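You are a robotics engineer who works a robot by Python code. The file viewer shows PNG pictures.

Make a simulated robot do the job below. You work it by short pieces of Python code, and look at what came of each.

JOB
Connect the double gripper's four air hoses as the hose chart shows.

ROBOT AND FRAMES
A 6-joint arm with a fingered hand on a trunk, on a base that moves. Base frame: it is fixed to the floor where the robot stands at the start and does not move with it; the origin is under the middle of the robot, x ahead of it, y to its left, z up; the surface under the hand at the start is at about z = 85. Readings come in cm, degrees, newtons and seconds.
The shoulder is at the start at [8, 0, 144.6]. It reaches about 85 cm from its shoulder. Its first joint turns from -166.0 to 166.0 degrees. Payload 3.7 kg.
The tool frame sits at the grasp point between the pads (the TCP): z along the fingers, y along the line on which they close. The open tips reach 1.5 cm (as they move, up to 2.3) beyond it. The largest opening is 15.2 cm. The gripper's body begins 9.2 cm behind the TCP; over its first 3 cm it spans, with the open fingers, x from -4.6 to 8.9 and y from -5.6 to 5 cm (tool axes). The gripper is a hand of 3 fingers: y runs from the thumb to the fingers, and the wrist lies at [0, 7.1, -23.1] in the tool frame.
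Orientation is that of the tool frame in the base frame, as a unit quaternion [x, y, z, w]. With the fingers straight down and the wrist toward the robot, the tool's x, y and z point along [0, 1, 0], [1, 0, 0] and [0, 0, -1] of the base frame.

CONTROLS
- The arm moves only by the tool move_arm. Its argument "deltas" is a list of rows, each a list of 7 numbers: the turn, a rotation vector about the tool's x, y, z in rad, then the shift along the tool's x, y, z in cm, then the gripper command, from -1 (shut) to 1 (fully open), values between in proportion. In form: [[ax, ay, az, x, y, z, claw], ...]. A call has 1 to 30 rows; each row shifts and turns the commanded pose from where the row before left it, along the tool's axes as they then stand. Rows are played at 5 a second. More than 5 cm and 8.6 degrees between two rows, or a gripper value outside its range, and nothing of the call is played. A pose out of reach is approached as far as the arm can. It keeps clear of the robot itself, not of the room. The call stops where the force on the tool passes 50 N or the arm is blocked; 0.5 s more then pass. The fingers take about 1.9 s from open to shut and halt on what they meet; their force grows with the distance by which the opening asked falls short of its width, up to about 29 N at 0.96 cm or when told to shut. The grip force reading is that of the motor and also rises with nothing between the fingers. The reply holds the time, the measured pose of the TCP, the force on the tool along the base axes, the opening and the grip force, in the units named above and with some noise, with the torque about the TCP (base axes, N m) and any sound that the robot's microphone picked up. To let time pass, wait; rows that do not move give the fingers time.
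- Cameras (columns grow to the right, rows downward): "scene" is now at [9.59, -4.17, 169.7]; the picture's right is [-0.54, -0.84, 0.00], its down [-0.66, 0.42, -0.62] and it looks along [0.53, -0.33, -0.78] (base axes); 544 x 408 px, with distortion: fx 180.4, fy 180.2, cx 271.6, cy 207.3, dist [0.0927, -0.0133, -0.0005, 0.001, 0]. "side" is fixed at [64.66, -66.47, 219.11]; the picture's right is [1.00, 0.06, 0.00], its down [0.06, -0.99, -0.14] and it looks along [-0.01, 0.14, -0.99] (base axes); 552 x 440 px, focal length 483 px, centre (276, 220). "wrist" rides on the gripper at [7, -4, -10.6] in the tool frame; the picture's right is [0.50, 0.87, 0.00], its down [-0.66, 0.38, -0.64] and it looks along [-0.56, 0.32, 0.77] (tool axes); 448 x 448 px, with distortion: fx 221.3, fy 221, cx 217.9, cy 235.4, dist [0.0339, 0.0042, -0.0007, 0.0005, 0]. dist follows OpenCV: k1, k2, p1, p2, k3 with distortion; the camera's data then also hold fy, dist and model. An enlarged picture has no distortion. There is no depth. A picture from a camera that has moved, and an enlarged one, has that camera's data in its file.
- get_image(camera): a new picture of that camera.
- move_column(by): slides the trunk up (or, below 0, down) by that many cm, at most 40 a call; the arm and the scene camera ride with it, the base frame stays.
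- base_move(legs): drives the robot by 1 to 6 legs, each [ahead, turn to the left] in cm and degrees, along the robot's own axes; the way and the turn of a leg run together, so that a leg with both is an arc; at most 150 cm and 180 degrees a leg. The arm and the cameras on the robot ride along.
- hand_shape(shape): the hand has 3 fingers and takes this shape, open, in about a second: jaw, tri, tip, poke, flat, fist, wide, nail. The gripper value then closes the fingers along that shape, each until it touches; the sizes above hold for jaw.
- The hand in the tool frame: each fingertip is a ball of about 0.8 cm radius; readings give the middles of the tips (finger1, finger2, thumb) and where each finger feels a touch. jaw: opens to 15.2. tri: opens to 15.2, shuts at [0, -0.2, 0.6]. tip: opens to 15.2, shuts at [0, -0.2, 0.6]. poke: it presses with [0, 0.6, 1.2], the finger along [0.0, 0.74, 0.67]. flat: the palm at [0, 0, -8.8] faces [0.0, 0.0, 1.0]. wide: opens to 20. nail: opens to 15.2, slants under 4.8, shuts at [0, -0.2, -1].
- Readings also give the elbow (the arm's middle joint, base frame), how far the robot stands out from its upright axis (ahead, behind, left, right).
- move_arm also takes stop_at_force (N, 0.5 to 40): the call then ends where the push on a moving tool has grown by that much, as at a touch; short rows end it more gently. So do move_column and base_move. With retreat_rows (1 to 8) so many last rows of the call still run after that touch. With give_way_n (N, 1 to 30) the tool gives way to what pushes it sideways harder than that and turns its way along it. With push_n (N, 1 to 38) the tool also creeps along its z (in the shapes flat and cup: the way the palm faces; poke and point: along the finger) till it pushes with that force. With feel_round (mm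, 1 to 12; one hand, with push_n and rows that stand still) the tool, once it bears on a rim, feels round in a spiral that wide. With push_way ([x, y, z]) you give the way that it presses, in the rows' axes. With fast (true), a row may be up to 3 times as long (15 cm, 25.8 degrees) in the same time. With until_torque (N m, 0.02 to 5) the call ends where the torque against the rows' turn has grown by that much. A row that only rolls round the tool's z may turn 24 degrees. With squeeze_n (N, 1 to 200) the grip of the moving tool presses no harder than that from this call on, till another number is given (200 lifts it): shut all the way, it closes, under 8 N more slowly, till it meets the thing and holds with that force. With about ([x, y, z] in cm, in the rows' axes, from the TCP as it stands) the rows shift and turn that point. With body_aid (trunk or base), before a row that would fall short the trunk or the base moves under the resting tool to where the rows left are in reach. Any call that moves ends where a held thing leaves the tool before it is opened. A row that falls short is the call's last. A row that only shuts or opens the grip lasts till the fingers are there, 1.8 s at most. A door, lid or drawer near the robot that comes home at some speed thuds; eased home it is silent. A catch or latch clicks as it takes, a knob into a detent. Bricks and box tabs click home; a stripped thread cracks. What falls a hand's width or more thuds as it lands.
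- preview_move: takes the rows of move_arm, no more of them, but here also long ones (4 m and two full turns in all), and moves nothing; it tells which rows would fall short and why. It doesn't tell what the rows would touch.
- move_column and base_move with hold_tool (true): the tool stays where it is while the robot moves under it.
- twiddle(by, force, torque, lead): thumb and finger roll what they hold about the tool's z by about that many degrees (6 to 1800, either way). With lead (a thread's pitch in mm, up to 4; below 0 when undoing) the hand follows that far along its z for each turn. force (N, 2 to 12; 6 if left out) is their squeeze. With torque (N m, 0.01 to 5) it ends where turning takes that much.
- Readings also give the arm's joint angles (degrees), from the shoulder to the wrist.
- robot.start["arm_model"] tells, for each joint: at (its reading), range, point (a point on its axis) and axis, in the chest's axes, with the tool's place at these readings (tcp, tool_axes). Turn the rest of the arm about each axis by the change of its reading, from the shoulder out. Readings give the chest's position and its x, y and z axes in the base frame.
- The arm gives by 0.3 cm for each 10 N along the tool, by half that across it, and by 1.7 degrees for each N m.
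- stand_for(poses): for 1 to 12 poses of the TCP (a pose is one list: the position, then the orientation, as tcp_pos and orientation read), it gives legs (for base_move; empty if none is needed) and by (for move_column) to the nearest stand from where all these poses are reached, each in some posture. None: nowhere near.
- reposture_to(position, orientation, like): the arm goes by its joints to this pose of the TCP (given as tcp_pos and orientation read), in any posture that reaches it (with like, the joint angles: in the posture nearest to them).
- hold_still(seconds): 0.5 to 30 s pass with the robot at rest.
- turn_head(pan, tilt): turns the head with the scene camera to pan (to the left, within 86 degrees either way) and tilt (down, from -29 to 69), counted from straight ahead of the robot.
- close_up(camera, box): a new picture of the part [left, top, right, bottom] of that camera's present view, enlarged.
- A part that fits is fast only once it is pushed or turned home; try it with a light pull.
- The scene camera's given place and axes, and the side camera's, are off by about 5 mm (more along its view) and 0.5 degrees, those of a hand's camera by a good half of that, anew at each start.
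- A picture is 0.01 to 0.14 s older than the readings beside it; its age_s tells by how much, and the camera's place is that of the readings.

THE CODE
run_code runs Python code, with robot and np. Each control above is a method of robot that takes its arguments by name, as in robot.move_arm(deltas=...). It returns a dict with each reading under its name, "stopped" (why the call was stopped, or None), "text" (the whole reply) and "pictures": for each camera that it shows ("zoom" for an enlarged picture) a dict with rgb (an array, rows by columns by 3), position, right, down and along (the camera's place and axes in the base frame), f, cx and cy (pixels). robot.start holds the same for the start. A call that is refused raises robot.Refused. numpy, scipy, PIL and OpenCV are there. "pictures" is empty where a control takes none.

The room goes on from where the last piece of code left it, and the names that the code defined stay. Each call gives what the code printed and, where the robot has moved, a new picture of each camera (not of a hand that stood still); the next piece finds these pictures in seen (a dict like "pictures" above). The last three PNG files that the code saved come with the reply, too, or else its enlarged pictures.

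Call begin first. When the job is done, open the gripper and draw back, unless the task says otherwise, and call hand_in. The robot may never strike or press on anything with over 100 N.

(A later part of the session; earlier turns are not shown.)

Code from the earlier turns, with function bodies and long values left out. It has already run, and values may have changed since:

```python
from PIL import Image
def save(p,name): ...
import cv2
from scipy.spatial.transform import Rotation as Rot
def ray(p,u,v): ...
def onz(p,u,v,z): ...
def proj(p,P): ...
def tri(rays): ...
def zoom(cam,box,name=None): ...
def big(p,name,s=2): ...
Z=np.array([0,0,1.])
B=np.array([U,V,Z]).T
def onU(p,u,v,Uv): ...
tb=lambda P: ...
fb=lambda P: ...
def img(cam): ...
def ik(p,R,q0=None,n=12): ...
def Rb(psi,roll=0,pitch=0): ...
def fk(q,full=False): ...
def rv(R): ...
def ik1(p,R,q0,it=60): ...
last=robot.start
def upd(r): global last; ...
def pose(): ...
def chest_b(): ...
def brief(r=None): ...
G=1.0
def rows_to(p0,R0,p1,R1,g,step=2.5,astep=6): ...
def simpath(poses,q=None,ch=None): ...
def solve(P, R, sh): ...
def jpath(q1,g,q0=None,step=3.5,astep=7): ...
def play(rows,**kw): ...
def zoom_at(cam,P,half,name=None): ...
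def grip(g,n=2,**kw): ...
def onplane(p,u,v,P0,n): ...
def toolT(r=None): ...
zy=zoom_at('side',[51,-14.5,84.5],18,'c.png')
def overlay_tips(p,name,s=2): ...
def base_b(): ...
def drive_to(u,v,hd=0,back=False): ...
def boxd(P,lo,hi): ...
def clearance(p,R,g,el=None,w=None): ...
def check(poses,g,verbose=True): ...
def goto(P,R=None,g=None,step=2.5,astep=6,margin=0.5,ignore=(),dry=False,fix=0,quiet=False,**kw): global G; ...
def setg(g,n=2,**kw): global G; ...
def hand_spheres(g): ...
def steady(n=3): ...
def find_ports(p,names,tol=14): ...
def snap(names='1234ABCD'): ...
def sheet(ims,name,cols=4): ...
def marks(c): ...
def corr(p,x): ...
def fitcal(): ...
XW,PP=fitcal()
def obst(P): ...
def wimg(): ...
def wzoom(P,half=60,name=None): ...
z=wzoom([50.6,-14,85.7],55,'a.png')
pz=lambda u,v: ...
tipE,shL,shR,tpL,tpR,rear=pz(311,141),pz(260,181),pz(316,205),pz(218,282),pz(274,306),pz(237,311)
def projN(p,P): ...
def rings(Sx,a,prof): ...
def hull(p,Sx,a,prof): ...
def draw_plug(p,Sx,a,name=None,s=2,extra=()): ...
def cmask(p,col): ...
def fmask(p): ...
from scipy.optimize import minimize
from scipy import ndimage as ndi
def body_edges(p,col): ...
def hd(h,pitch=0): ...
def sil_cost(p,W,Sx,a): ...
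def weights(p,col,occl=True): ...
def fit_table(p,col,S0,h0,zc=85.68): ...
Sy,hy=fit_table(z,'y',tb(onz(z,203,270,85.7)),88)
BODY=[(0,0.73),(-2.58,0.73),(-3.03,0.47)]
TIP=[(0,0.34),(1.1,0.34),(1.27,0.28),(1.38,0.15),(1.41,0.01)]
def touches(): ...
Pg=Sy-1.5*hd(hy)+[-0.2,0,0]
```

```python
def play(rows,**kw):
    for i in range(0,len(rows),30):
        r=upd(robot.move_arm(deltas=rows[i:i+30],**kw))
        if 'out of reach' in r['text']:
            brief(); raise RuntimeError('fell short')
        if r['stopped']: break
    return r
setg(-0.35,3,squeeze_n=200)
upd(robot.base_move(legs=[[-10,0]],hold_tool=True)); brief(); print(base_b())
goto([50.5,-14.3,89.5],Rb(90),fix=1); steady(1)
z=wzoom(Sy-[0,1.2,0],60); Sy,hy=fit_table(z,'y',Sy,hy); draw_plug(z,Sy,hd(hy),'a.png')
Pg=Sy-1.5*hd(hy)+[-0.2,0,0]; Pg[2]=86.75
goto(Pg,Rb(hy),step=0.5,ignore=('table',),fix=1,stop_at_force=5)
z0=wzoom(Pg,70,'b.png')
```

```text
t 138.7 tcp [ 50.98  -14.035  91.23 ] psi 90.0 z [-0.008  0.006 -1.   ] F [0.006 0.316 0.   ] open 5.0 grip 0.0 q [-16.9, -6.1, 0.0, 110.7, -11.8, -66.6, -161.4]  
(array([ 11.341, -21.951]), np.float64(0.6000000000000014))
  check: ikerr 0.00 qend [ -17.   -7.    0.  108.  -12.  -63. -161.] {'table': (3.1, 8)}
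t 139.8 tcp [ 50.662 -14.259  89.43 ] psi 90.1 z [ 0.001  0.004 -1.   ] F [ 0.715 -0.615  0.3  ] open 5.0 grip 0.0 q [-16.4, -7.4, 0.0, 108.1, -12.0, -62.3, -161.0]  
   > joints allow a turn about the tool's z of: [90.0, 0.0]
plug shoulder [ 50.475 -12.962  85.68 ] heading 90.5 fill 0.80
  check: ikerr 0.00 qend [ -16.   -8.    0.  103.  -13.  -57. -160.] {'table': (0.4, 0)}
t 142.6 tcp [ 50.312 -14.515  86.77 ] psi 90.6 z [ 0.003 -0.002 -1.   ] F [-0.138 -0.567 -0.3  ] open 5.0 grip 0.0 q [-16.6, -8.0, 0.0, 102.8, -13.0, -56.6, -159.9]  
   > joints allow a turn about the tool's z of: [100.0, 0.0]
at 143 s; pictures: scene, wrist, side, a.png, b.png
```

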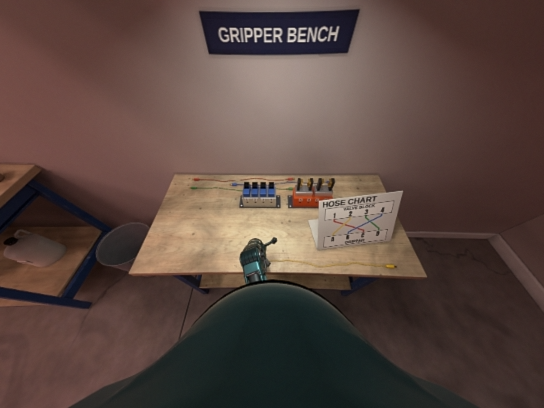

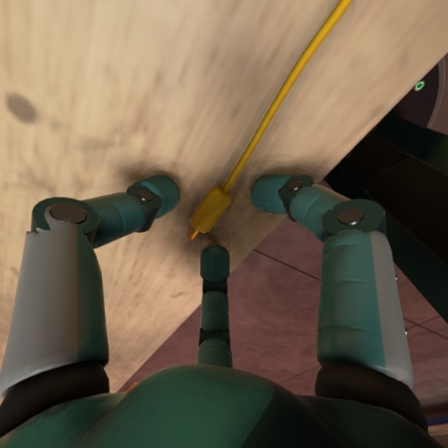

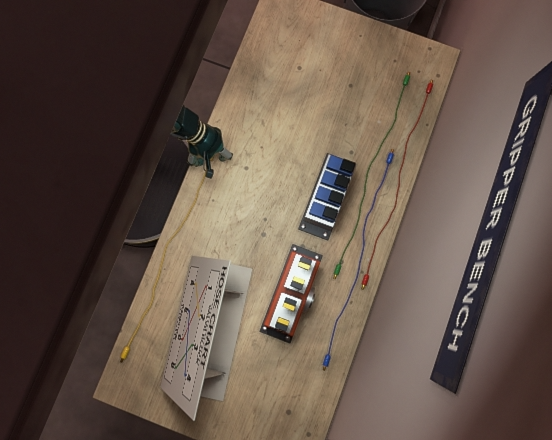

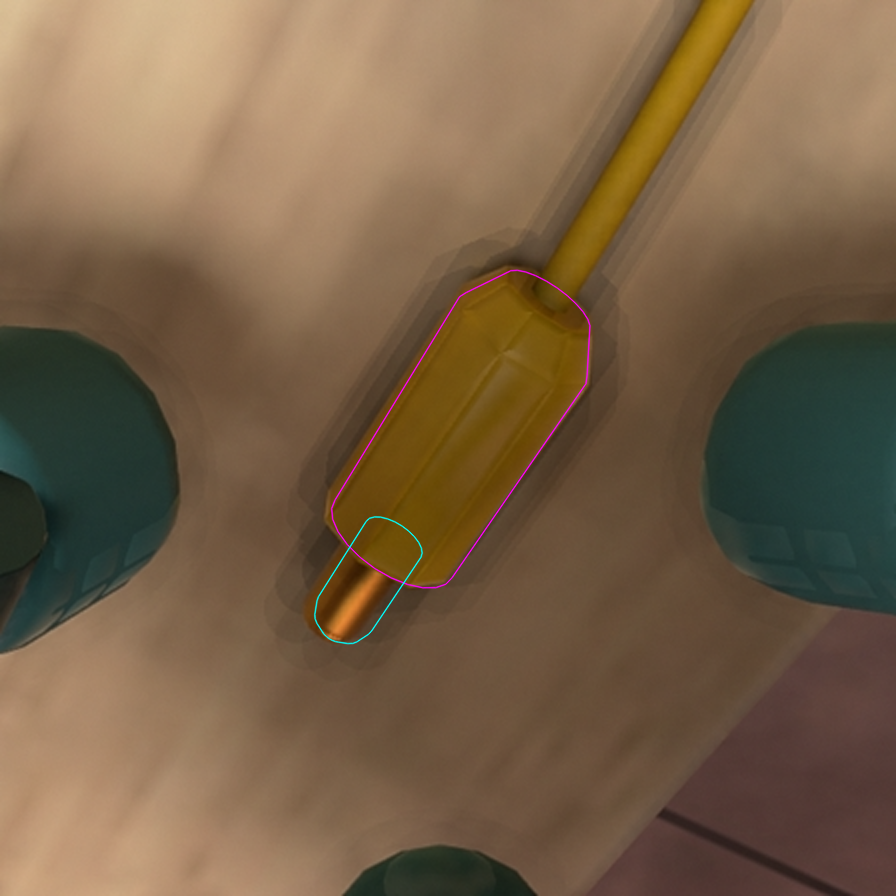

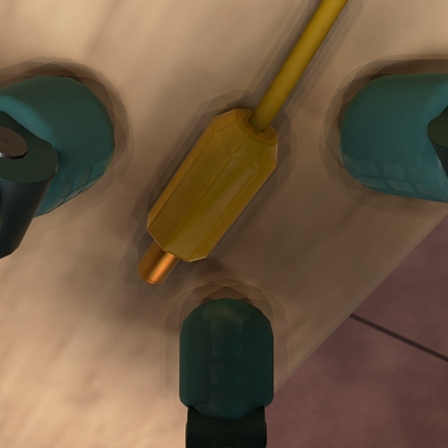

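```python
setg(-1,3,squeeze_n=10); brief(); print(touches())
wzoom(Pg,60,'a.png')
goto(Pg+[0,0,4],step=0.8,ignore=('table',)); print(touches())
wzoom(Pg+[0,0,4],60,'b.png');
```

```text
t 145.1 tcp [ 50.229 -14.583  86.84 ] psi 90.6 z [ 0.003 -0.002 -1.   ] F [-0.56   0.454  2.2  ] open 1.85 grip 9.9 q [-16.6, -8.0, 0.0, 103.0, -12.9, -56.8, -160.0]  
   > mean force: [-0.16, 0.26, 0.53]
   > touch: [[1.02, -0.03, 1.22], [-0.87, -0.06, 1.18], [0.0, -1.42, 0.78]]
   > joints allow a turn about the tool's z of: [100.0, 0.0]
['fingertips: [[1.03, 0.61, 0.24], [-0.79, 0.47, 0.37], [-0.06, -1.89, 0.61]]', 'touch: [[1.02, -0.03, 1.22], [-0.87, -0.06, 1.18], [0.0, -1.42, 0.78]]']
  check: ikerr 0.00 qend [ -17.   -8.    0.  111.  -12.  -65. -162.] {'table': (1.2, 4)}
t 146.6 tcp [ 50.466 -14.436  90.75 ] psi 90.6 z [ 0.003 -0.002 -1.   ] F [ 0.382  0.119 -0.4  ] open 1.92 grip 10.1 q [-16.7, -7.6, 0.0, 111.0, -12.0, -65.1, -161.9]  
   > touch: [[1.04, -0.02, 1.22], [-0.9, -0.15, 1.08], [-0.05, -1.3, 0.67]]
   > joints allow a turn about the tool's z of: [90.0, 0.0]
['fingertips: [[1.04, 0.64, 0.4], [-0.79, 0.47, 0.37], [0.02, -1.88, 0.58]]', 'touch: [[1.04, -0.02, 1.22], [-0.9, -0.15, 1.08], [-0.05, -1.3, 0.67]]']
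at 147 s; pictures: scene, wrist, side, a.png, b.png
```

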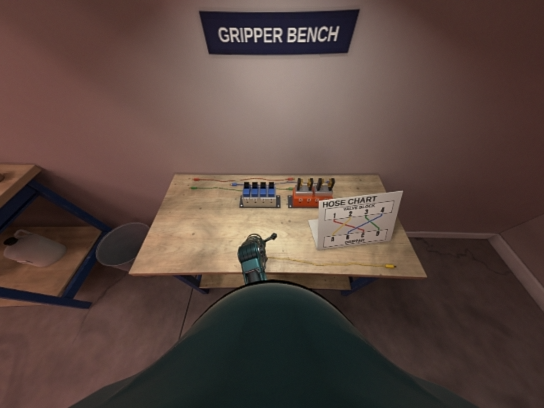

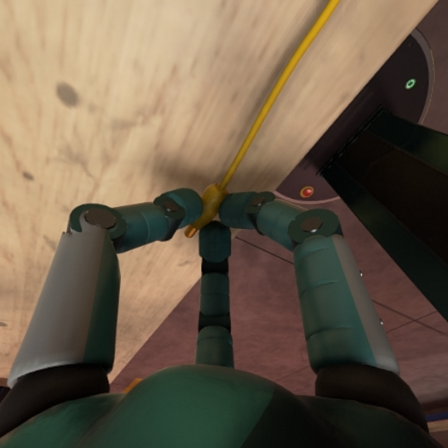

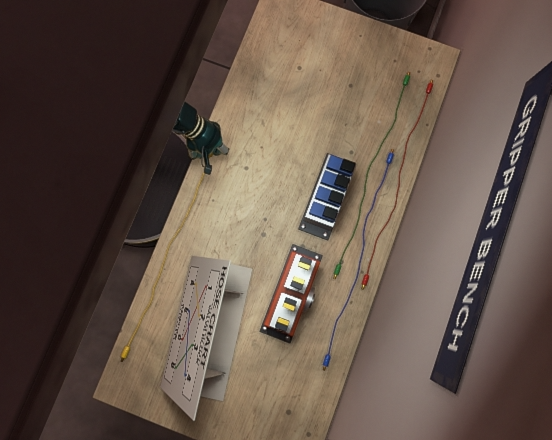

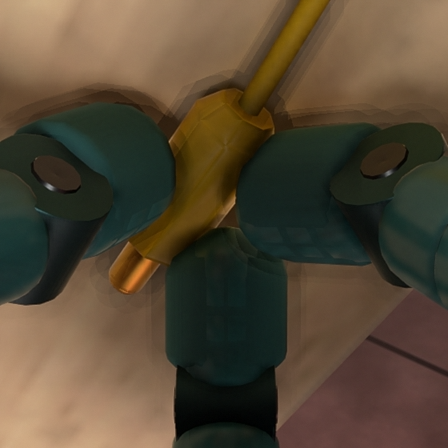

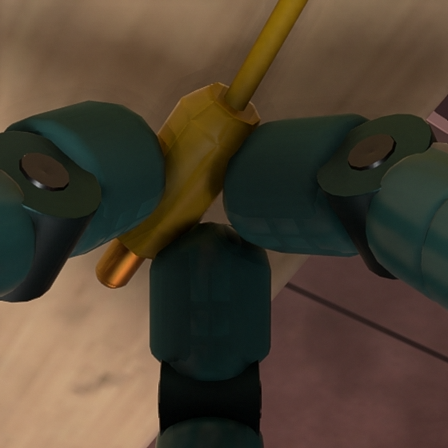

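```python
goto([53,5,91],Rb(90),step=1.5)
upd(robot.base_move(legs=[[9.5,0]],hold_tool=True)); print(base_b()); 
upd(robot.move_column(by=-8,hold_tool=True)); brief()
goto([57,23,91],Rb(85),step=1.5)
goto([65,21,90],Rb(60),step=1.5); print(touches())
```

```text
check: ikerr 0.00 qend [ -45.   14.    0.   86.  -29.  -72. -133.] {'table': (4.4, 4)}
t 149.9 tcp [52.853  5.004 90.98 ] psi 89.9 z [ 0.001  0.002 -1.   ] F [ 0.31  -0.322 -0.4  ] open 1.8 grip 9.6 q [-44.7, 13.6, 0.0, 86.5, -28.8, -71.8, -132.4]  
   > touch: [[1.14, 0.06, 1.15], [-0.91, -0.13, 1.22], [0.01, -1.15, 0.72]]
   > joints allow a turn about the tool's z of: [90.0, -30.0]
(array([ 20.277, -22.026]), np.float64(0.6999999999999993))
t 155.2 tcp [52.674  5.074 91.11 ] psi 90.1 z [-0.006  0.002 -1.   ] F [-0.149  0.477 -0.3  ] open 1.79 grip 10.7 q [-56.7, 6.7, 0.0, 113.4, -32.5, -94.9, -132.8]  
   > touch: [[1.13, 0.09, 1.2], [-0.93, -0.21, 1.16], [-0.01, -1.2, 0.73]]
  check: ikerr 0.00 qend [ -64.   38.    0.   62.  -37.  -85. -112.] {'table': (4.6, 0)}
t 158.3 tcp [56.96  23.125 90.71 ] psi 85.0 z [ 0.005  0.003 -1.   ] F [ 0.651  0.936 -0.7  ] open 1.78 grip 10.3 q [-64.2, 37.9, 0.0, 62.1, -37.4, -84.9, -111.6]  
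   > touch: [[1.06, 0.22, 1.21], [-0.91, -0.09, 1.18], [0.01, -1.26, 0.69]]
   > joints allow a turn about the tool's z of: [50.0, -50.0]
  check: ikerr 0.00 qend [-56.  56.   0.  23. -41. -80. -85.] {'table': (3.6, 0)}
t 160.2 tcp [65.123 20.86  90.19 ] psi 59.8 z [-0.003  0.    -1.   ] F [ 0.286  0.089 -1.   ] open 1.78 grip 9.8 q [-55.9, 55.4, 0.0, 25.1, -40.5, -80.7, -86.2]  
   > touch: [[1.04, 0.15, 1.12], [-0.89, -0.1, 1.18], [0.01, -1.09, 0.69]]
   > joints allow a turn about the tool's z of: [0.0, -70.0]
['fingertips: [[1.13, 0.63, 0.42], [-0.84, 0.51, 0.47], [-0.05, -1.69, 0.56]]', 'touch: [[1.04, 0.15, 1.12], [-0.89, -0.1, 1.18], [0.01, -1.09, 0.69]]']
at 160 s; pictures: scene, wrist, side
```

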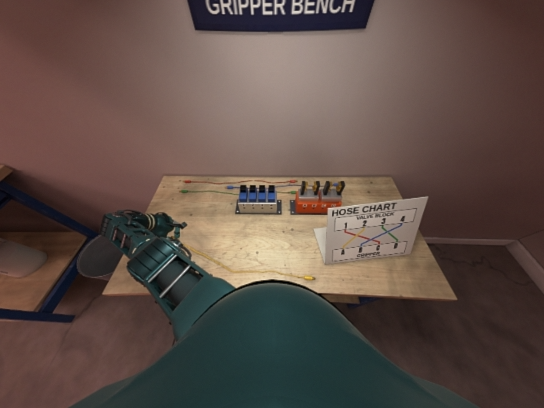

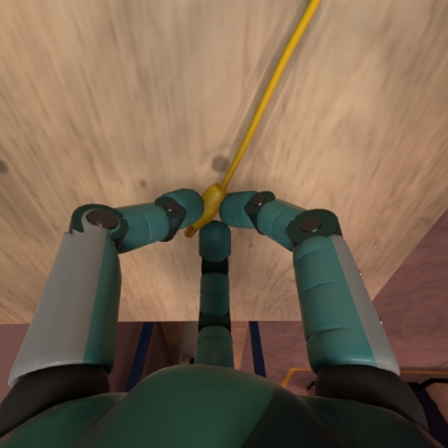

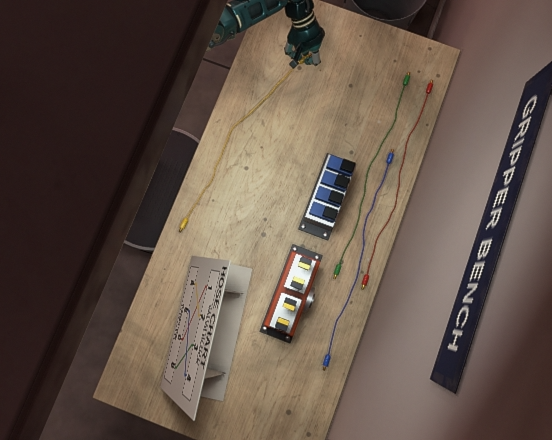

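```python
goto([68,16,89.5],Rb(55),step=1.5)
goto([68,16,86.85],Rb(55),step=0.5,ignore=('table',),stop_at_force=4)
setg(-0.35,3); 
goto([68,16,89.5],Rb(55),ignore=('table',)); steady(1)
z=wzoom([68,16,85.7],70); Sy,hy=fit_table(z,'y',np.array([68,16,85.7])+1.5*hd(55),55); draw_plug(z,Sy,hd(hy),'a.png');
```

```text
check: ikerr 0.00 qend [-51.  48.   0.  40. -40. -86. -91.] {'table': (3.1, 0)}
t 161.5 tcp [67.941 16.082 89.48 ] psi 55.2 z [-0.    -0.003 -1.   ] F [-0.34   0.418 -0.6  ] open 1.79 grip 10.2 q [-50.5, 48.1, 0.0, 39.1, -40.1, -85.4, -91.3]  
   > touch: [[1.12, 0.1, 1.13], [-0.9, -0.12, 1.23], [0.01, -1.21, 0.68]]
   > joints allow a turn about the tool's z of: [10.0, -70.0]
  check: ikerr 0.01 qend [-51.  51.   0.  26. -41. -78. -85.] {'table': (0.4, 4)}
t 163.2 tcp [68.085 15.99  87.06 ] psi 55.2 z [-0.001 -0.006 -1.   ] F [-0.167 -0.471  0.4  ] open 1.77 grip 10.2 q [-50.5, 51.9, 0.0, 25.3, -41.1, -77.8, -84.9]  
   > touch: [[1.11, 0.12, 1.18], [-0.97, -0.08, 1.21], [0.04, -1.25, 0.64]]
   > joints allow a turn about the tool's z of: [0.0, -70.0]
  check: ikerr 0.00 qend [-50.  48.   0.  39. -40. -86. -91.] {'table': (3.1, 4)}
t 165.7 tcp [67.985 15.907 89.4  ] psi 54.6 z [-0.001  0.004 -1.   ] F [-0.066 -0.125  0.5  ] open 4.99 grip 0.0 q [-50.3, 47.8, 0.0, 39.4, -39.8, -85.3, -90.9]  
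   > joints allow a turn about the tool's z of: [10.0, -70.0]
plug shoulder [69.861 16.624 85.68 ] heading 49.9 fill 0.88
at 166 s; pictures: scene, wrist, side, a.png
```

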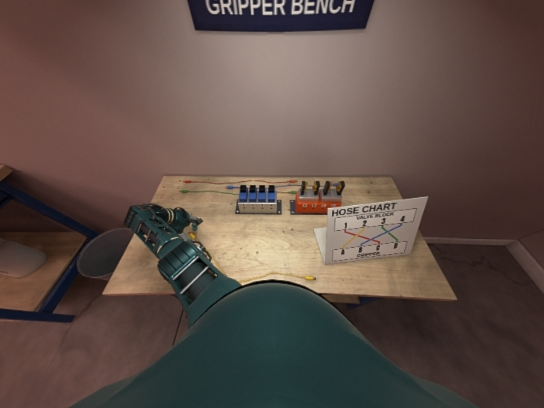

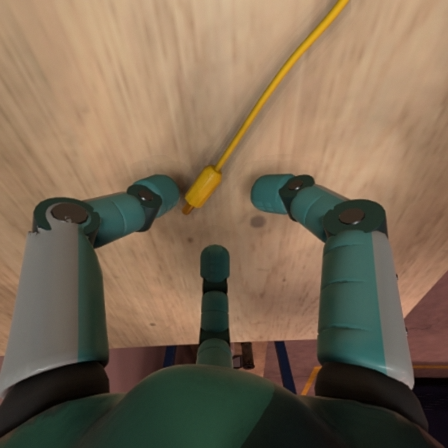

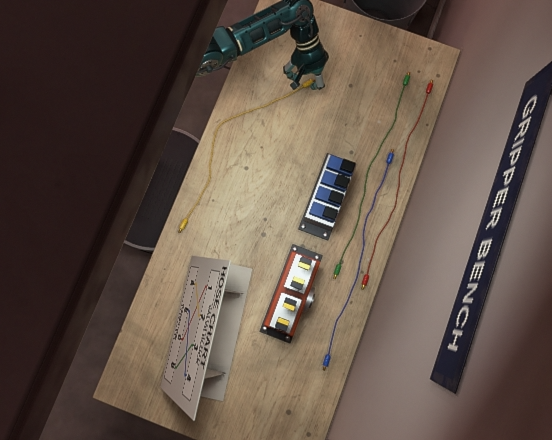

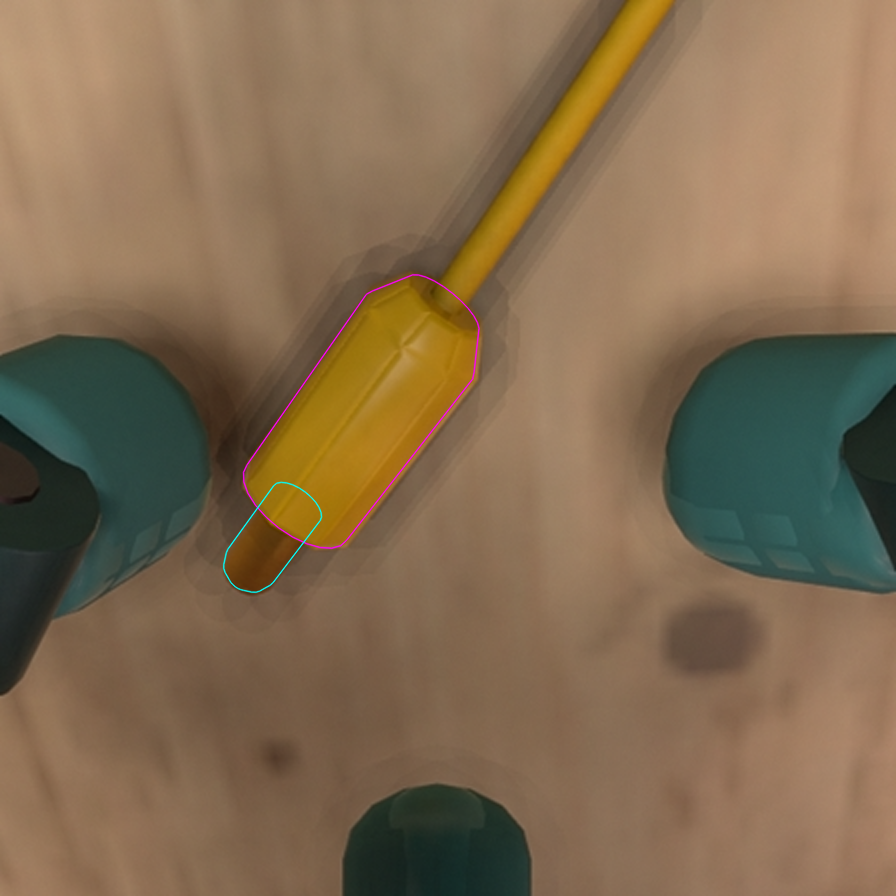

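```python
def toolpt(Pb):
    p,R=pose(); return R.T@(Pb-p)
Pg=Sy-3.05*hd(hy); Pg[2]=86.75
goto(Pg+[0,0,2.7],Rb(hy+30),g=-0.45,fix=1); steady(1)
z=wzoom(Sy-hd(hy),70); Sy,hy=fit_table(z,'y',Sy,hy)
Pg=Sy-3.05*hd(hy); Pg[2]=86.75
goto(Pg,Rb(hy+30),step=0.5,ignore=('table',),fix=1,stop_at_force=5); print(touches())
ims=[wzoom(Pg,75)['rgb']]
for g in (-0.65,-0.75,-0.85):
    setg(g,3,squeeze_n=15); print(last['opening'],last['grip_force'],last['force'],touches()); ims.append(wzoom(Pg,75)['rgb'])
sheet(ims,'a.png')
```

```text
check: ikerr 0.00 qend [ -48.   36.    0.   63.  -34.  -78. -120.] {'table': (3.0, 8)}
t 168.0 tcp [67.888 14.337 89.39 ] psi 79.7 z [ 0.001  0.001 -1.   ] F [ 0.662 -0.108  0.2  ] open 4.1 grip 0.1 q [-48.3, 36.1, 0.0, 62.4, -34.5, -77.7, -119.5]  
   > joints allow a turn about the tool's z of: [50.0, -40.0]
plug shoulder [69.67  16.661 85.68 ] heading 45.5 fill 0.79
  check: ikerr 0.01 qend [ -49.   37.    0.   55.  -37.  -75. -111.] {'table': (0.4, 0)}
t 170.7 tcp [67.595 14.539 86.69 ] psi 75.3 z [-0.003  0.003 -1.   ] F [-0.066 -0.125 -0.7  ] open 4.1 grip 0.0 q [-49.0, 37.6, 0.0, 53.7, -36.7, -75.0, -111.1]  
   > joints allow a turn about the tool's z of: [30.0, -50.0]
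['fingertips: [[2.47, 1.43, 0.5], [-2.47, 1.42, 0.6], [0.0, -2.87, 0.61]]']
2.74 0.0 [-0.7, 0.0, 0.2] ['fingertips: [[1.96, 1.12, 0.6], [-1.98, 1.22, 0.59], [-0.03, -2.11, 0.61]]']
1.76 2.0 [-0.2, 0.1, 1.3] ['fingertips: [[1.06, 0.62, 0.39], [-1.02, 0.61, 0.35], [0.09, -1.37, 0.44]]', 'touch: [-, -, [-0.55, -0.95, 0.64]]']
1.23 3.0 [0.7, 0.3, 0.7] ['fingertips: [[0.84, 0.53, 0.46], [-0.76, 0.37, 0.45], [-0.03, -1.02, 0.44]]']
at 175 s; pictures: scene, wrist, side, a.png
```

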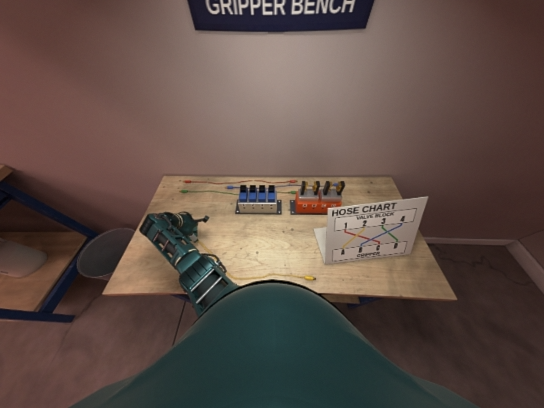

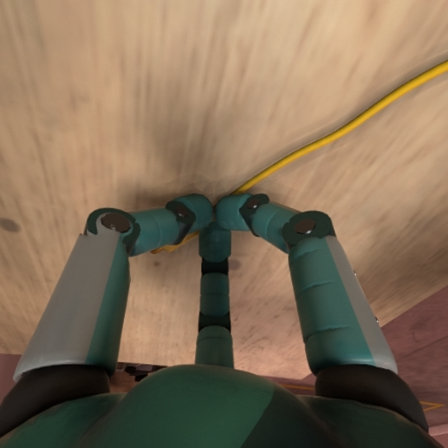

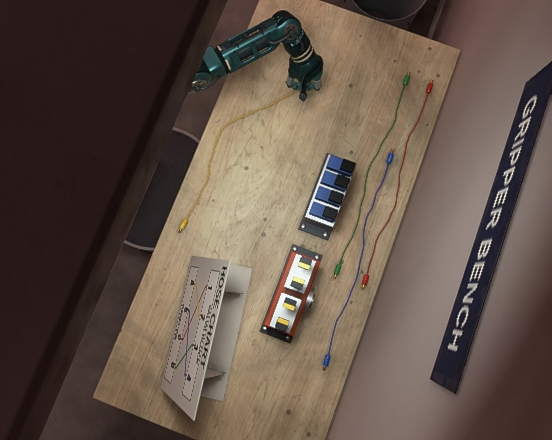

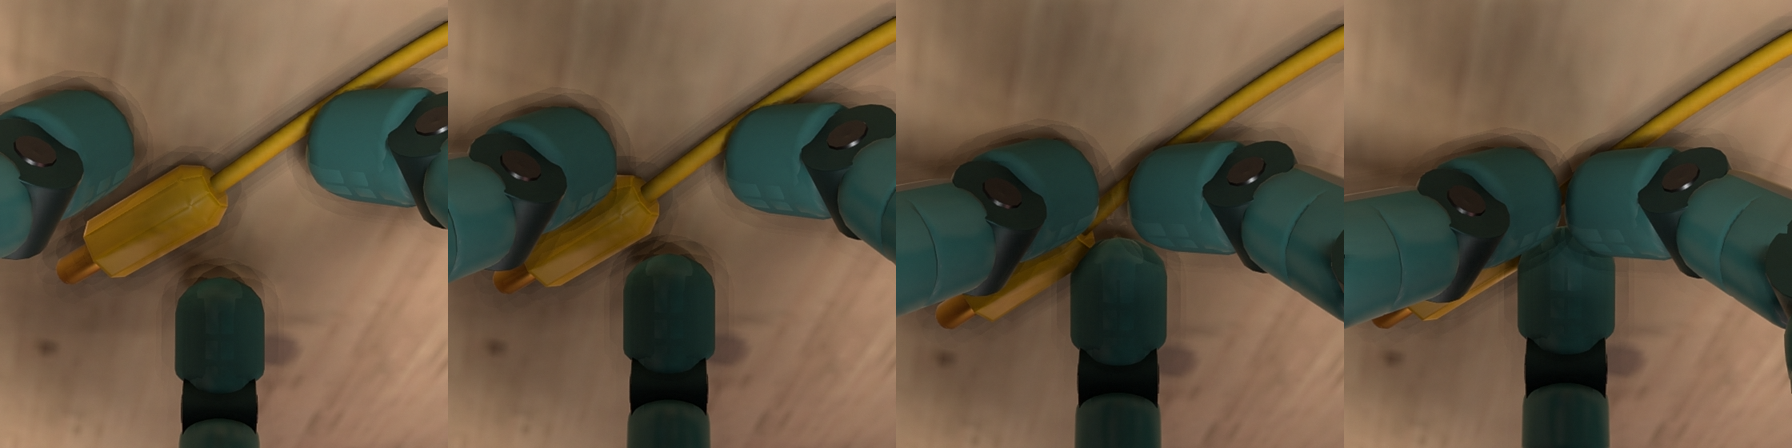

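```python
setg(-0.45,3)
p,R=pose(); goto(p+[0,0,2.5],ignore=('table',),quiet=True); 
goto(p+[0,0,2.5]+1.5*hd(hy),quiet=True); steady(1)
z=wzoom(Sy,70); Sy,hy=fit_table(z,'y',Sy+hd(hy),hy); draw_plug(z,Sy,hd(hy),'b.png')
Pg=Sy-2.3*hd(hy); Pg[2]=86.62
goto(Pg+[0,0,1.5],Rb(hy+30),ignore=('table',),quiet=True)
goto(Pg,Rb(hy+30),step=0.4,ignore=('table',),fix=1,stop_at_force=5); print(touches()); steady(1)
z=wzoom(Pg,75); S2,h2=fit_table(z,'y',Sy,hy); print('shoulder in tool',toolpt(S2)); ims=[draw_plug(z,S2,hd(h2),s=1)]
for g in (-0.7,-1):
    setg(g,4,squeeze_n=12); print(last['opening'],last['grip_force'],last['force'],touches()); ims.append(wzoom(Pg,75)['rgb'])
sheet(ims,'a.png',3)
```

```text
plug shoulder [68.923 15.981 85.68 ] heading 47.4 fill 0.93
  check: ikerr 0.01 qend [ -49.   36.    0.   57.  -36.  -75. -113.] {'table': (0.2, 4)}
t 181.0 tcp [67.46  14.434 86.89 ] psi 77.0 z [ 0.001  0.004 -1.   ] F [-0.28   0.227  1.7  ] open 4.11 grip 0.0 q [-48.9, 36.3, 0.0, 56.6, -36.1, -74.9, -113.3] STOP stopped in row 4: the force on the tool changed by as much as was asked; the commanded pose now lies on the row's line, as far along as the tool got
   > joints allow a turn about the tool's z of: [40.0, -50.0]
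   > stopped in row 4: the force on the tool changed by as much as was asked; the commanded pose now lies on the row's line, as far along as the tool got
['fingertips: [[2.5, 1.45, 0.62], [-2.59, 1.6, 0.72], [0.0, -2.81, 0.61]]']
plug shoulder [68.785 16.253 85.68 ] heading 49.6 fill 0.88
shoulder in tool [-2.079 -0.888  1.21 ]
2.35 0.0 [-0.2, -0.4, 0.9] ['fingertips: [[1.65, 0.87, 0.55], [-1.65, 1.0, 0.58], [0.05, -2.01, 0.62]]']
1.05 0.0 [0.2, -0.2, 0.5] ['fingertips: [[0.14, 0.06, 0.42], [-1.18, 0.71, 0.52], [0.02, -1.51, 0.57]]']
at 185 s; pictures: scene, wrist, side, b.png, a.png
```

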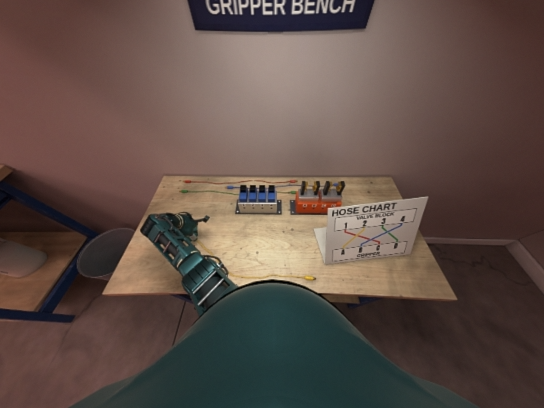

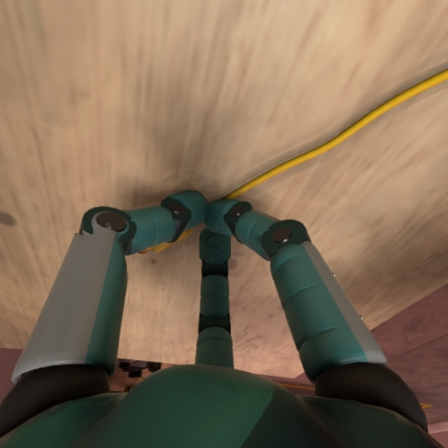

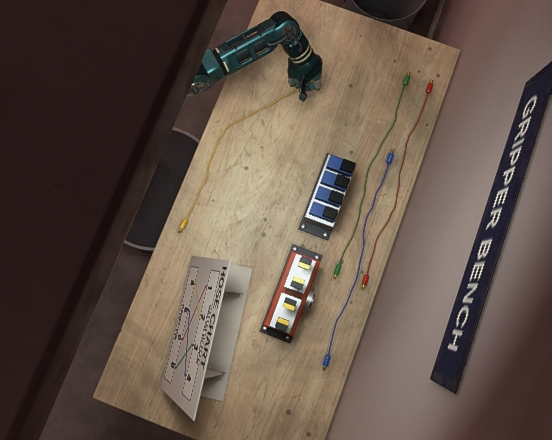

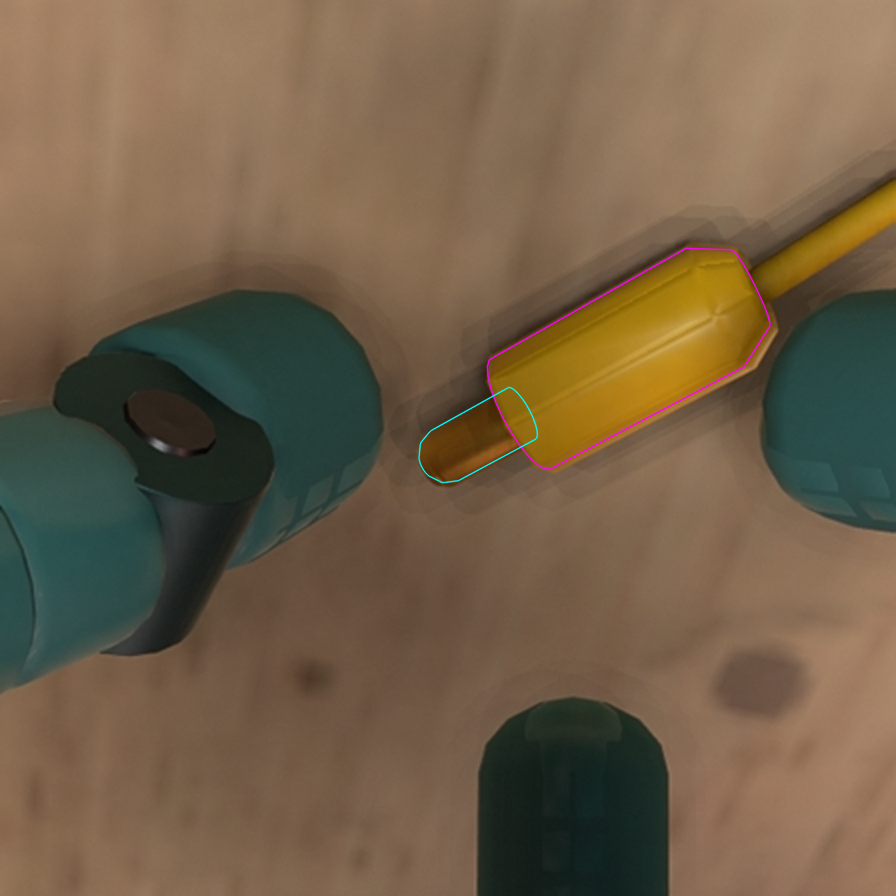

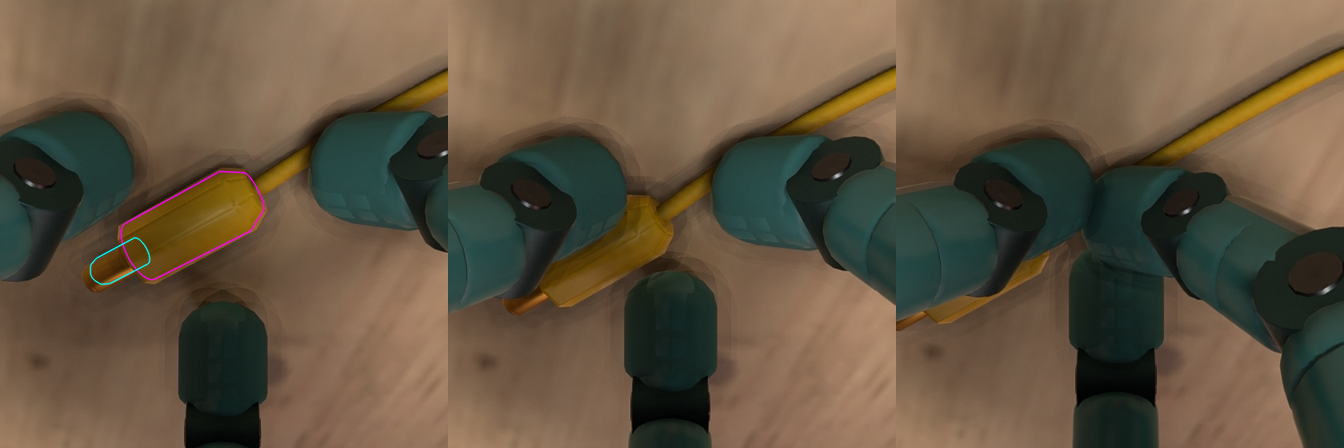

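```python
def Rpen(h,beta,roll=0,top=30):
    a=hd(h); left=np.cross(Z,a); b=np.radians(beta); ro=np.radians(roll)
    m=np.cos(ro)*Z+np.sin(ro)*left
    z=np.cos(b)*a-np.sin(b)*m; t=np.sin(b)*a+np.cos(b)*m; w=np.cross(z,t)
    g=np.radians(top); x=np.cos(g)*t-np.sin(g)*w; y=np.sin(g)*t+np.cos(g)*w
    return np.array([x,y,z]).T
def g_of_r(r): return (r-0.8)/7.6*2-1
def pen_tcp(Sx,h,beta,r,s=-2.2,hz=0.9,top=30):
    R=Rpen(h,beta,0,top); t=R@[np.cos(np.radians(top)),np.sin(np.radians(top)),0]
    mid=Sx+s*hd(h); mid[2]=85.0+hz
    return mid-0.6*R[:,2]+r/2*t
setg(-0.45,3)
p,R=pose(); goto(p+[0,0,3],ignore=('table',),quiet=True); steady(1)
z=wzoom(Sy+hd(hy),70); Sy,hy=fit_table(z,'y',Sy+1.5*hd(hy),hy)
BETA=42
Pg=pen_tcp(Sy,hy,BETA,1.6)
goto(Pg+[0,0,3.5],Rpen(hy,BETA),fix=1); steady(1)
z=wzoom(Sy-hd(hy),70); S2,h2=fit_table(z,'y',Sy,hy); draw_plug(z,S2,hd(h2),'a.png');
```

```text
plug shoulder [70.853 16.774 85.68 ] heading 21.1 fill 0.28
  check: ikerr 42.84 qend [ -51.   37.    0.   74.   18.  -74. -172.] {'table': (2.4, 4)}
Traceback (most recent call last):
  File "code33", line 18, in <module>
    goto(Pg+[0,0,3.5],Rpen(hy,BETA),fix=1); steady(1)
    ~~~~^^^^^^^^^^^^^^^^^^^^^^^^^^^^^^^^^^
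  File "code19", line 42, in goto
    if e>0.6: raise RuntimeError('reach %.2f'%e)
              ^^^^^^^^^^^^^^^^^^^^^^^^^^^^^^^^^^
RuntimeError: reach 42.84
at 187 s; pictures: scene, wrist, side, 258_zoom.png
```

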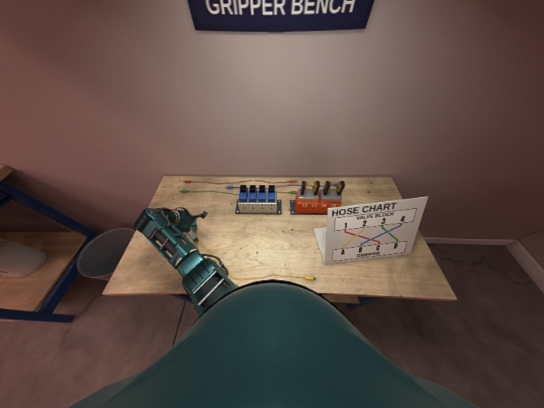

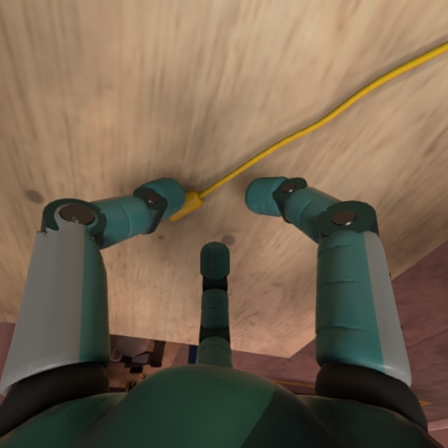

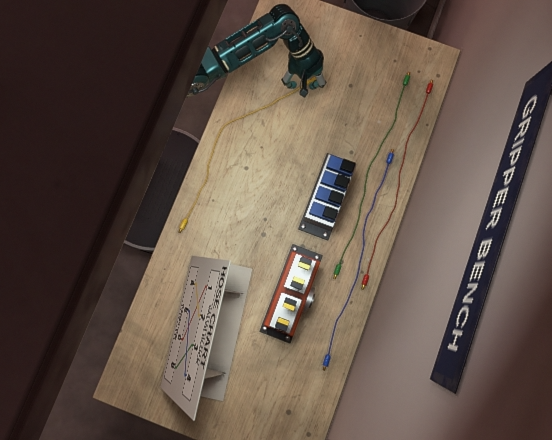

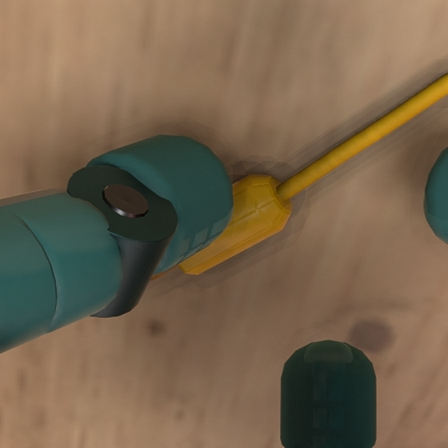

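```python
def ikall(P,R,ch=None,n=14):
    c,Rc=ch or chest_b(); sols=[]; rs=np.random.RandomState(0)
    for j7 in (-140,-70,0,70,140):
      for j5,j6 in ((0,-70),(-70,-70),(70,-70),(0,20),(-120,-40),(120,-40)):
        d=Rc.T@(np.array(P)-c)-[8,0,0]
        q,e=ik1(Rc.T@(np.array(P)-c),Rc.T@R,[-np.degrees(np.arctan2(d[1],d[0])),20,0,70,j5,j6,j7],it=30)
        if e<0.05 and not any(np.abs(q-s).max()<3 for s in sols): sols.append(q)
    return sols
def clr_q(q,g,ch=None):
    c,Rc=ch or chest_b(); p,R,J=fk(q,True); return clearance(c+Rc@p,Rc@R,g,c+Rc@J[3][0],c+Rc@J[5][0])
def stand(u,v,z,h=0): return np.array([u,v,z],float),Rot.from_euler('z',h,degrees=True).as_matrix()
def show(P,R,ch=None,g=-0.8,tag=''):
    s=ikall(P,R,ch)
    for q in s: print(tag,q.round(0),{k:(round(v[0],1),v[1]) for k,v in clr_q(q,g,ch).items() if v[0]<4})
    if not s: print(tag,'none')
for top in (30,270):
    print('top',top)
    show([69,16,86.8],Rpen(47,42,0,top),tag='pick')
    show([80,-11.8,91],Rpen(0,42,0,top),tag='p2')
    for ro in (0,40):
        show([80,-36.5,91],Rpen(0,42,ro,top),tag='A%d'%ro)
    for ro in (50,65,75):
        show([78.5,-49.5,90.7],Rpen(0,45,ro,top),tag='D%d'%ro)
```

```text
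top 30
pick [-32.  21.   0.  72.  39. -80.  29.] {'table': (0.0, 8)}
p2 [ -5.  13.   0.  94.  32. -80.  53.] {'valve': (-0.6, 0)}
A0 [ 30.  22.   0.  80.  42. -97.  23.] {'grip': (-0.6, 0), 'chart': (-3.1, 14)}
A40 [ 13.  14.   0.  92.   1. -84.  26.] {'table': (3.0, 9), 'grip': (-0.6, 0)}
D50 [ 26.  18.   0.  83.  -4. -78.  12.] {'table': (2.4, 10), 'grip': (0.8, 1), 'chart': (-2.1, 14)}
D65 [ 21.  15.   0.  80. -21. -68.  19.] {'table': (0.5, 15), 'grip': (0.8, 1), 'chart': (0.5, 12)}
D75 [ 18.  14.   0.  75. -33. -61.  26.] {'table': (-1.9, 15), 'grip': (0.8, 1), 'chart': (0.7, 10)}
top 270
pick [ -40.    8.    0.   74.  -46.    9. -135.] {'table': (0.0, 4)}
pick [-40.   8.   0.  74. 134.  -9.  45.] {'table': (0.0, 4)}
p2 [ -18.    2.    0.   90.  -77.  -19. -103.] {'valve': (-0.6, 8)}
p2 [-18.   2.   0.  90. 103.  19.  77.] {'valve': (-0.6, 8)}
A0 [ 27.   6.   0.  86. -98.  27. -82.] {'grip': (-0.6, 8), 'chart': (1.5, 13)}
A0 [ 27.   6.   0.  86.  82. -27.  98.] {'grip': (-0.6, 8), 'chart': (1.5, 13)}
A40 [  16.    2.    0.   85.  -85.   14. -136.] {'table': (3.0, 5), 'grip': (-0.6, 8)}
A40 [ 16.   2.   0.  85.  95. -14.  44.] {'table': (3.0, 5), 'grip': (-0.6, 8)}
D50 [  34.    9.    0.   74.  -85.   30. -148.] {'table': (2.4, 6), 'grip': (0.8, 9), 'chart': (-2.2, 13)}
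D50 [ 34.   9.   0.  74.  95. -30.  32.] {'table': (2.4, 6), 'grip': (0.8, 9), 'chart': (-2.2, 13)}
D65 [ 32.   9.   0.  69. 109. -28.   3.] {'table': (1.6, 6), 'grip': (0.8, 9), 'chart': (-0.7, 14)}
D75 [ 31.  10.   0.  64. 119. -30. -18.] {'table': (1.1, 6), 'grip': (0.8, 9), 'chart': (-0.6, 14)}
D75 [ 31.  10.   0.  64. -61.  29. 162.] {'table': (1.1, 6), 'grip': (0.8, 9), 'chart': (-0.6, 14)}
at 187 s; pictures: none, as the robot has not moved
```

```python
def goj(P,R,g=None,margin=2,pickq=None,dry=False):
    global G
    g=G if g is None else g
    sols=ikall(np.array(P,float),R) if pickq is None else [np.array(pickq,float)]
    if not sols: raise RuntimeError('no ik')
    q0=np.array(last['joint angles']); sols.sort(key=lambda q:np.abs(q-q0).sum()+(300 if q[5]>-8 else 0)); q=sols[0]
    mn={}
    for t in np.linspace(0,1,40):
        for k,v in clr_q(q0+(q-q0)*t,max(g,G)).items():
            if k not in mn or v[0]<mn[k][0]: mn[k]=v
    print('  goj',q.round(0),{k:(round(v[0],1),v[1]) for k,v in mn.items() if v[0]<8})
    if dry: return
    if min(v[0] for v in mn.values())<margin: raise RuntimeError('clearance')
    rows,poses=jpath(q,g); G=g; play(rows); brief()
goto([66,12,101],Rb(70),quiet=True)
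Sy=np.array([69.7,17.2,85.68]);hy=47
goj(np.array([66,12,96]),Rpen(hy,42))
goto(pen_tcp(Sy,hy,42,1.6)+[0,0,3.0],Rpen(hy,42),fix=1); steady(1)
z=wzoom(Sy-hd(hy),70); S2,h2=fit_table(z,'y',Sy,hy); draw_plug(z,S2,hd(h2),'a.png');
```

```text
goj [ -30.   15.    0.  102.   40. -100.   42.] {}
t 194.7 tcp [66.162 11.977 95.99 ] psi -92.9 z [ 0.504  0.542 -0.672] F [-0.263 -0.501  0.7  ] open 4.26 grip 0.1 q [-29.7, 14.9, 0.0, 101.7, 40.4, -100.1, 42.4]  
   > joints allow a turn about the tool's z of: [110.0, -220.0]
  check: ikerr 0.00 qend [-33.  19.   0.  82.  39. -86.  34.] {'table': (2.6, 4)}
t 195.8 tcp [68.295 15.72  89.88 ] psi -92.3 z [ 0.51   0.541 -0.669] F [ 0.501 -0.263 -1.2  ] open 4.26 grip 0.1 q [-32.7, 19.0, 0.0, 81.9, 38.7, -86.0, 34.3]  
   > joints allow a turn about the tool's z of: [120.0, -220.0]
plug shoulder [71.017 16.549 85.68 ] heading 37.9 fill 0.38
at 196 s; pictures: scene, wrist, side, a.png
```

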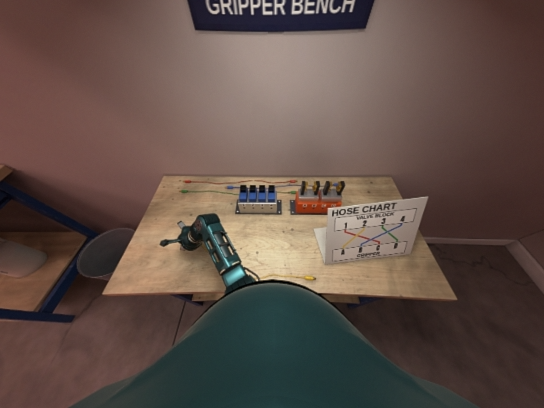

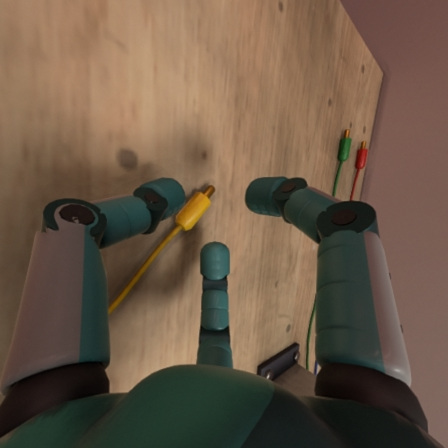

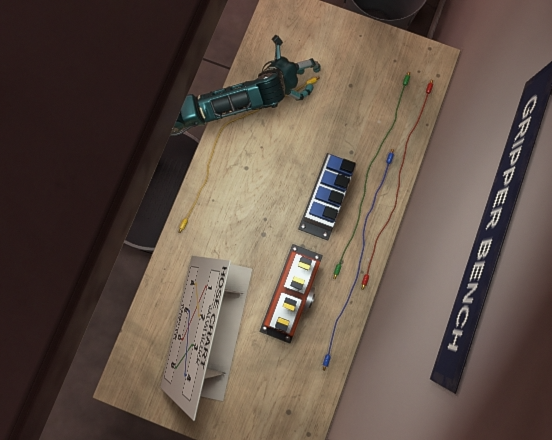

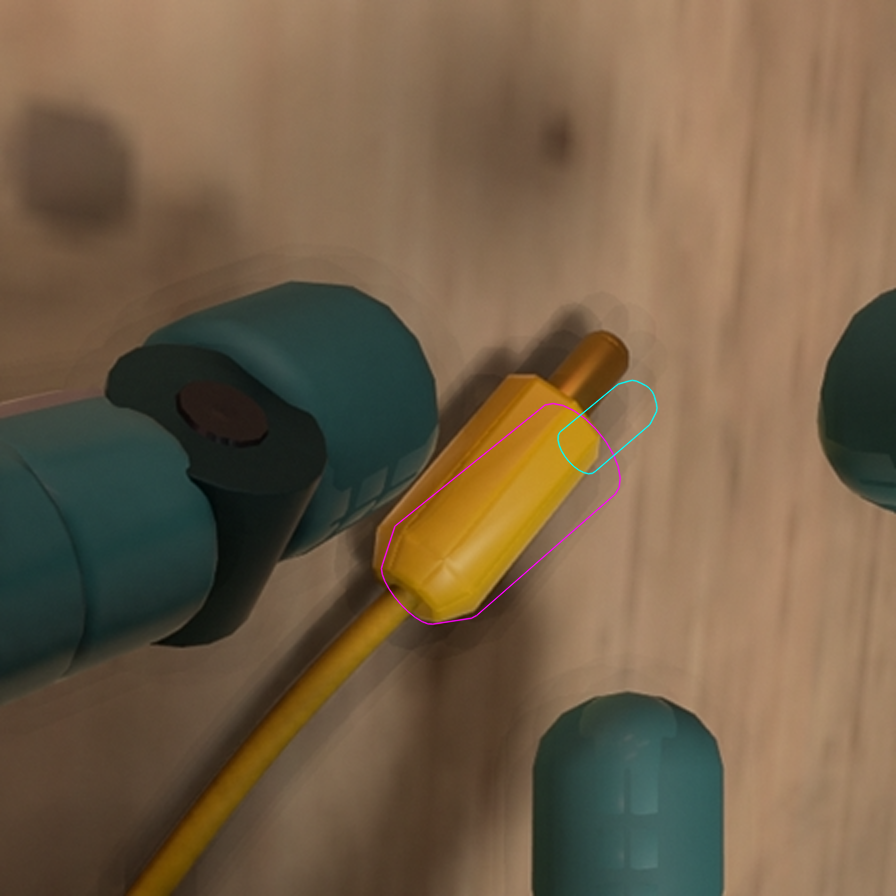

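```python
def cmask(p,col):
    h=cv2.cvtColor(cv2.GaussianBlur(p['rgb'],(0,0),1),cv2.COLOR_RGB2HSV).astype(float); H=h[...,0]*2;Sa=h[...,1]/255;Va=h[...,2]
    brass=(H>20)&(H<50)&(Sa>0.68)
    if col=='y': m=(H>20)&(H<62)&(Sa>0.66)
    if col=='g': m=(H>85)&(H<148)&(Sa>0.45)
    if col=='b': m=(H>205)&(H<255)&(Sa>0.42)
    if col=='r': m=((H>345)|(H<10))&(Sa>0.62)
    return (m|brass)&(Va>15)
def sil(p,shape,Sx,a,tip=True):
    m=np.zeros(shape,np.uint8)
    for prof in ((BODY,TIP) if tip else (BODY,)): cv2.fillConvexPoly(m,np.round(hull(p,Sx,a,prof)*16).astype(np.int32),255,cv2.LINE_AA,4)
    return m
def sil_cost(p,W,Sx,a): return -float((sil(p,W.shape,Sx,a).astype(np.float32)*W).sum())/255
S2,h2=fit_table(z,'y',Sy,hy); draw_plug(z,S2,hd(h2),'a.png'); Sy,hy=S2,h2
Pg=pen_tcp(Sy,hy,42,2.2); G=g_of_r(2.3)
goto(Pg+[0,0,1.5],Rpen(hy,42),fix=1,ignore=('table',)); steady(1)
z=wzoom(Sy-hd(hy),60); S2,h2=fit_table(z,'y',Sy,hy); draw_plug(z,S2,hd(h2),'b.png');
```

```text
plug shoulder [70.535 16.935 85.68 ] heading 49.9 fill 1.13
  check: ikerr 0.00 qend [-31.  21.   0.  76.  40. -86.  28.] {'table': (1.6, 4)}
t 197.5 tcp [69.195 15.655 88.59 ] psi -88.9 z [ 0.479  0.571 -0.667] F [-0.471  0.167 -0.3  ] open 2.88 grip 0.1 q [-31.0, 21.2, 0.0, 75.6, 39.8, -85.9, 27.7]  
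   > joints allow a turn about the tool's z of: [200.0, -290.0]
plug shoulder [70.413 17.116 85.68 ] heading 49.6 fill 0.81
at 198 s; pictures: scene, wrist, side, a.png, b.png
```

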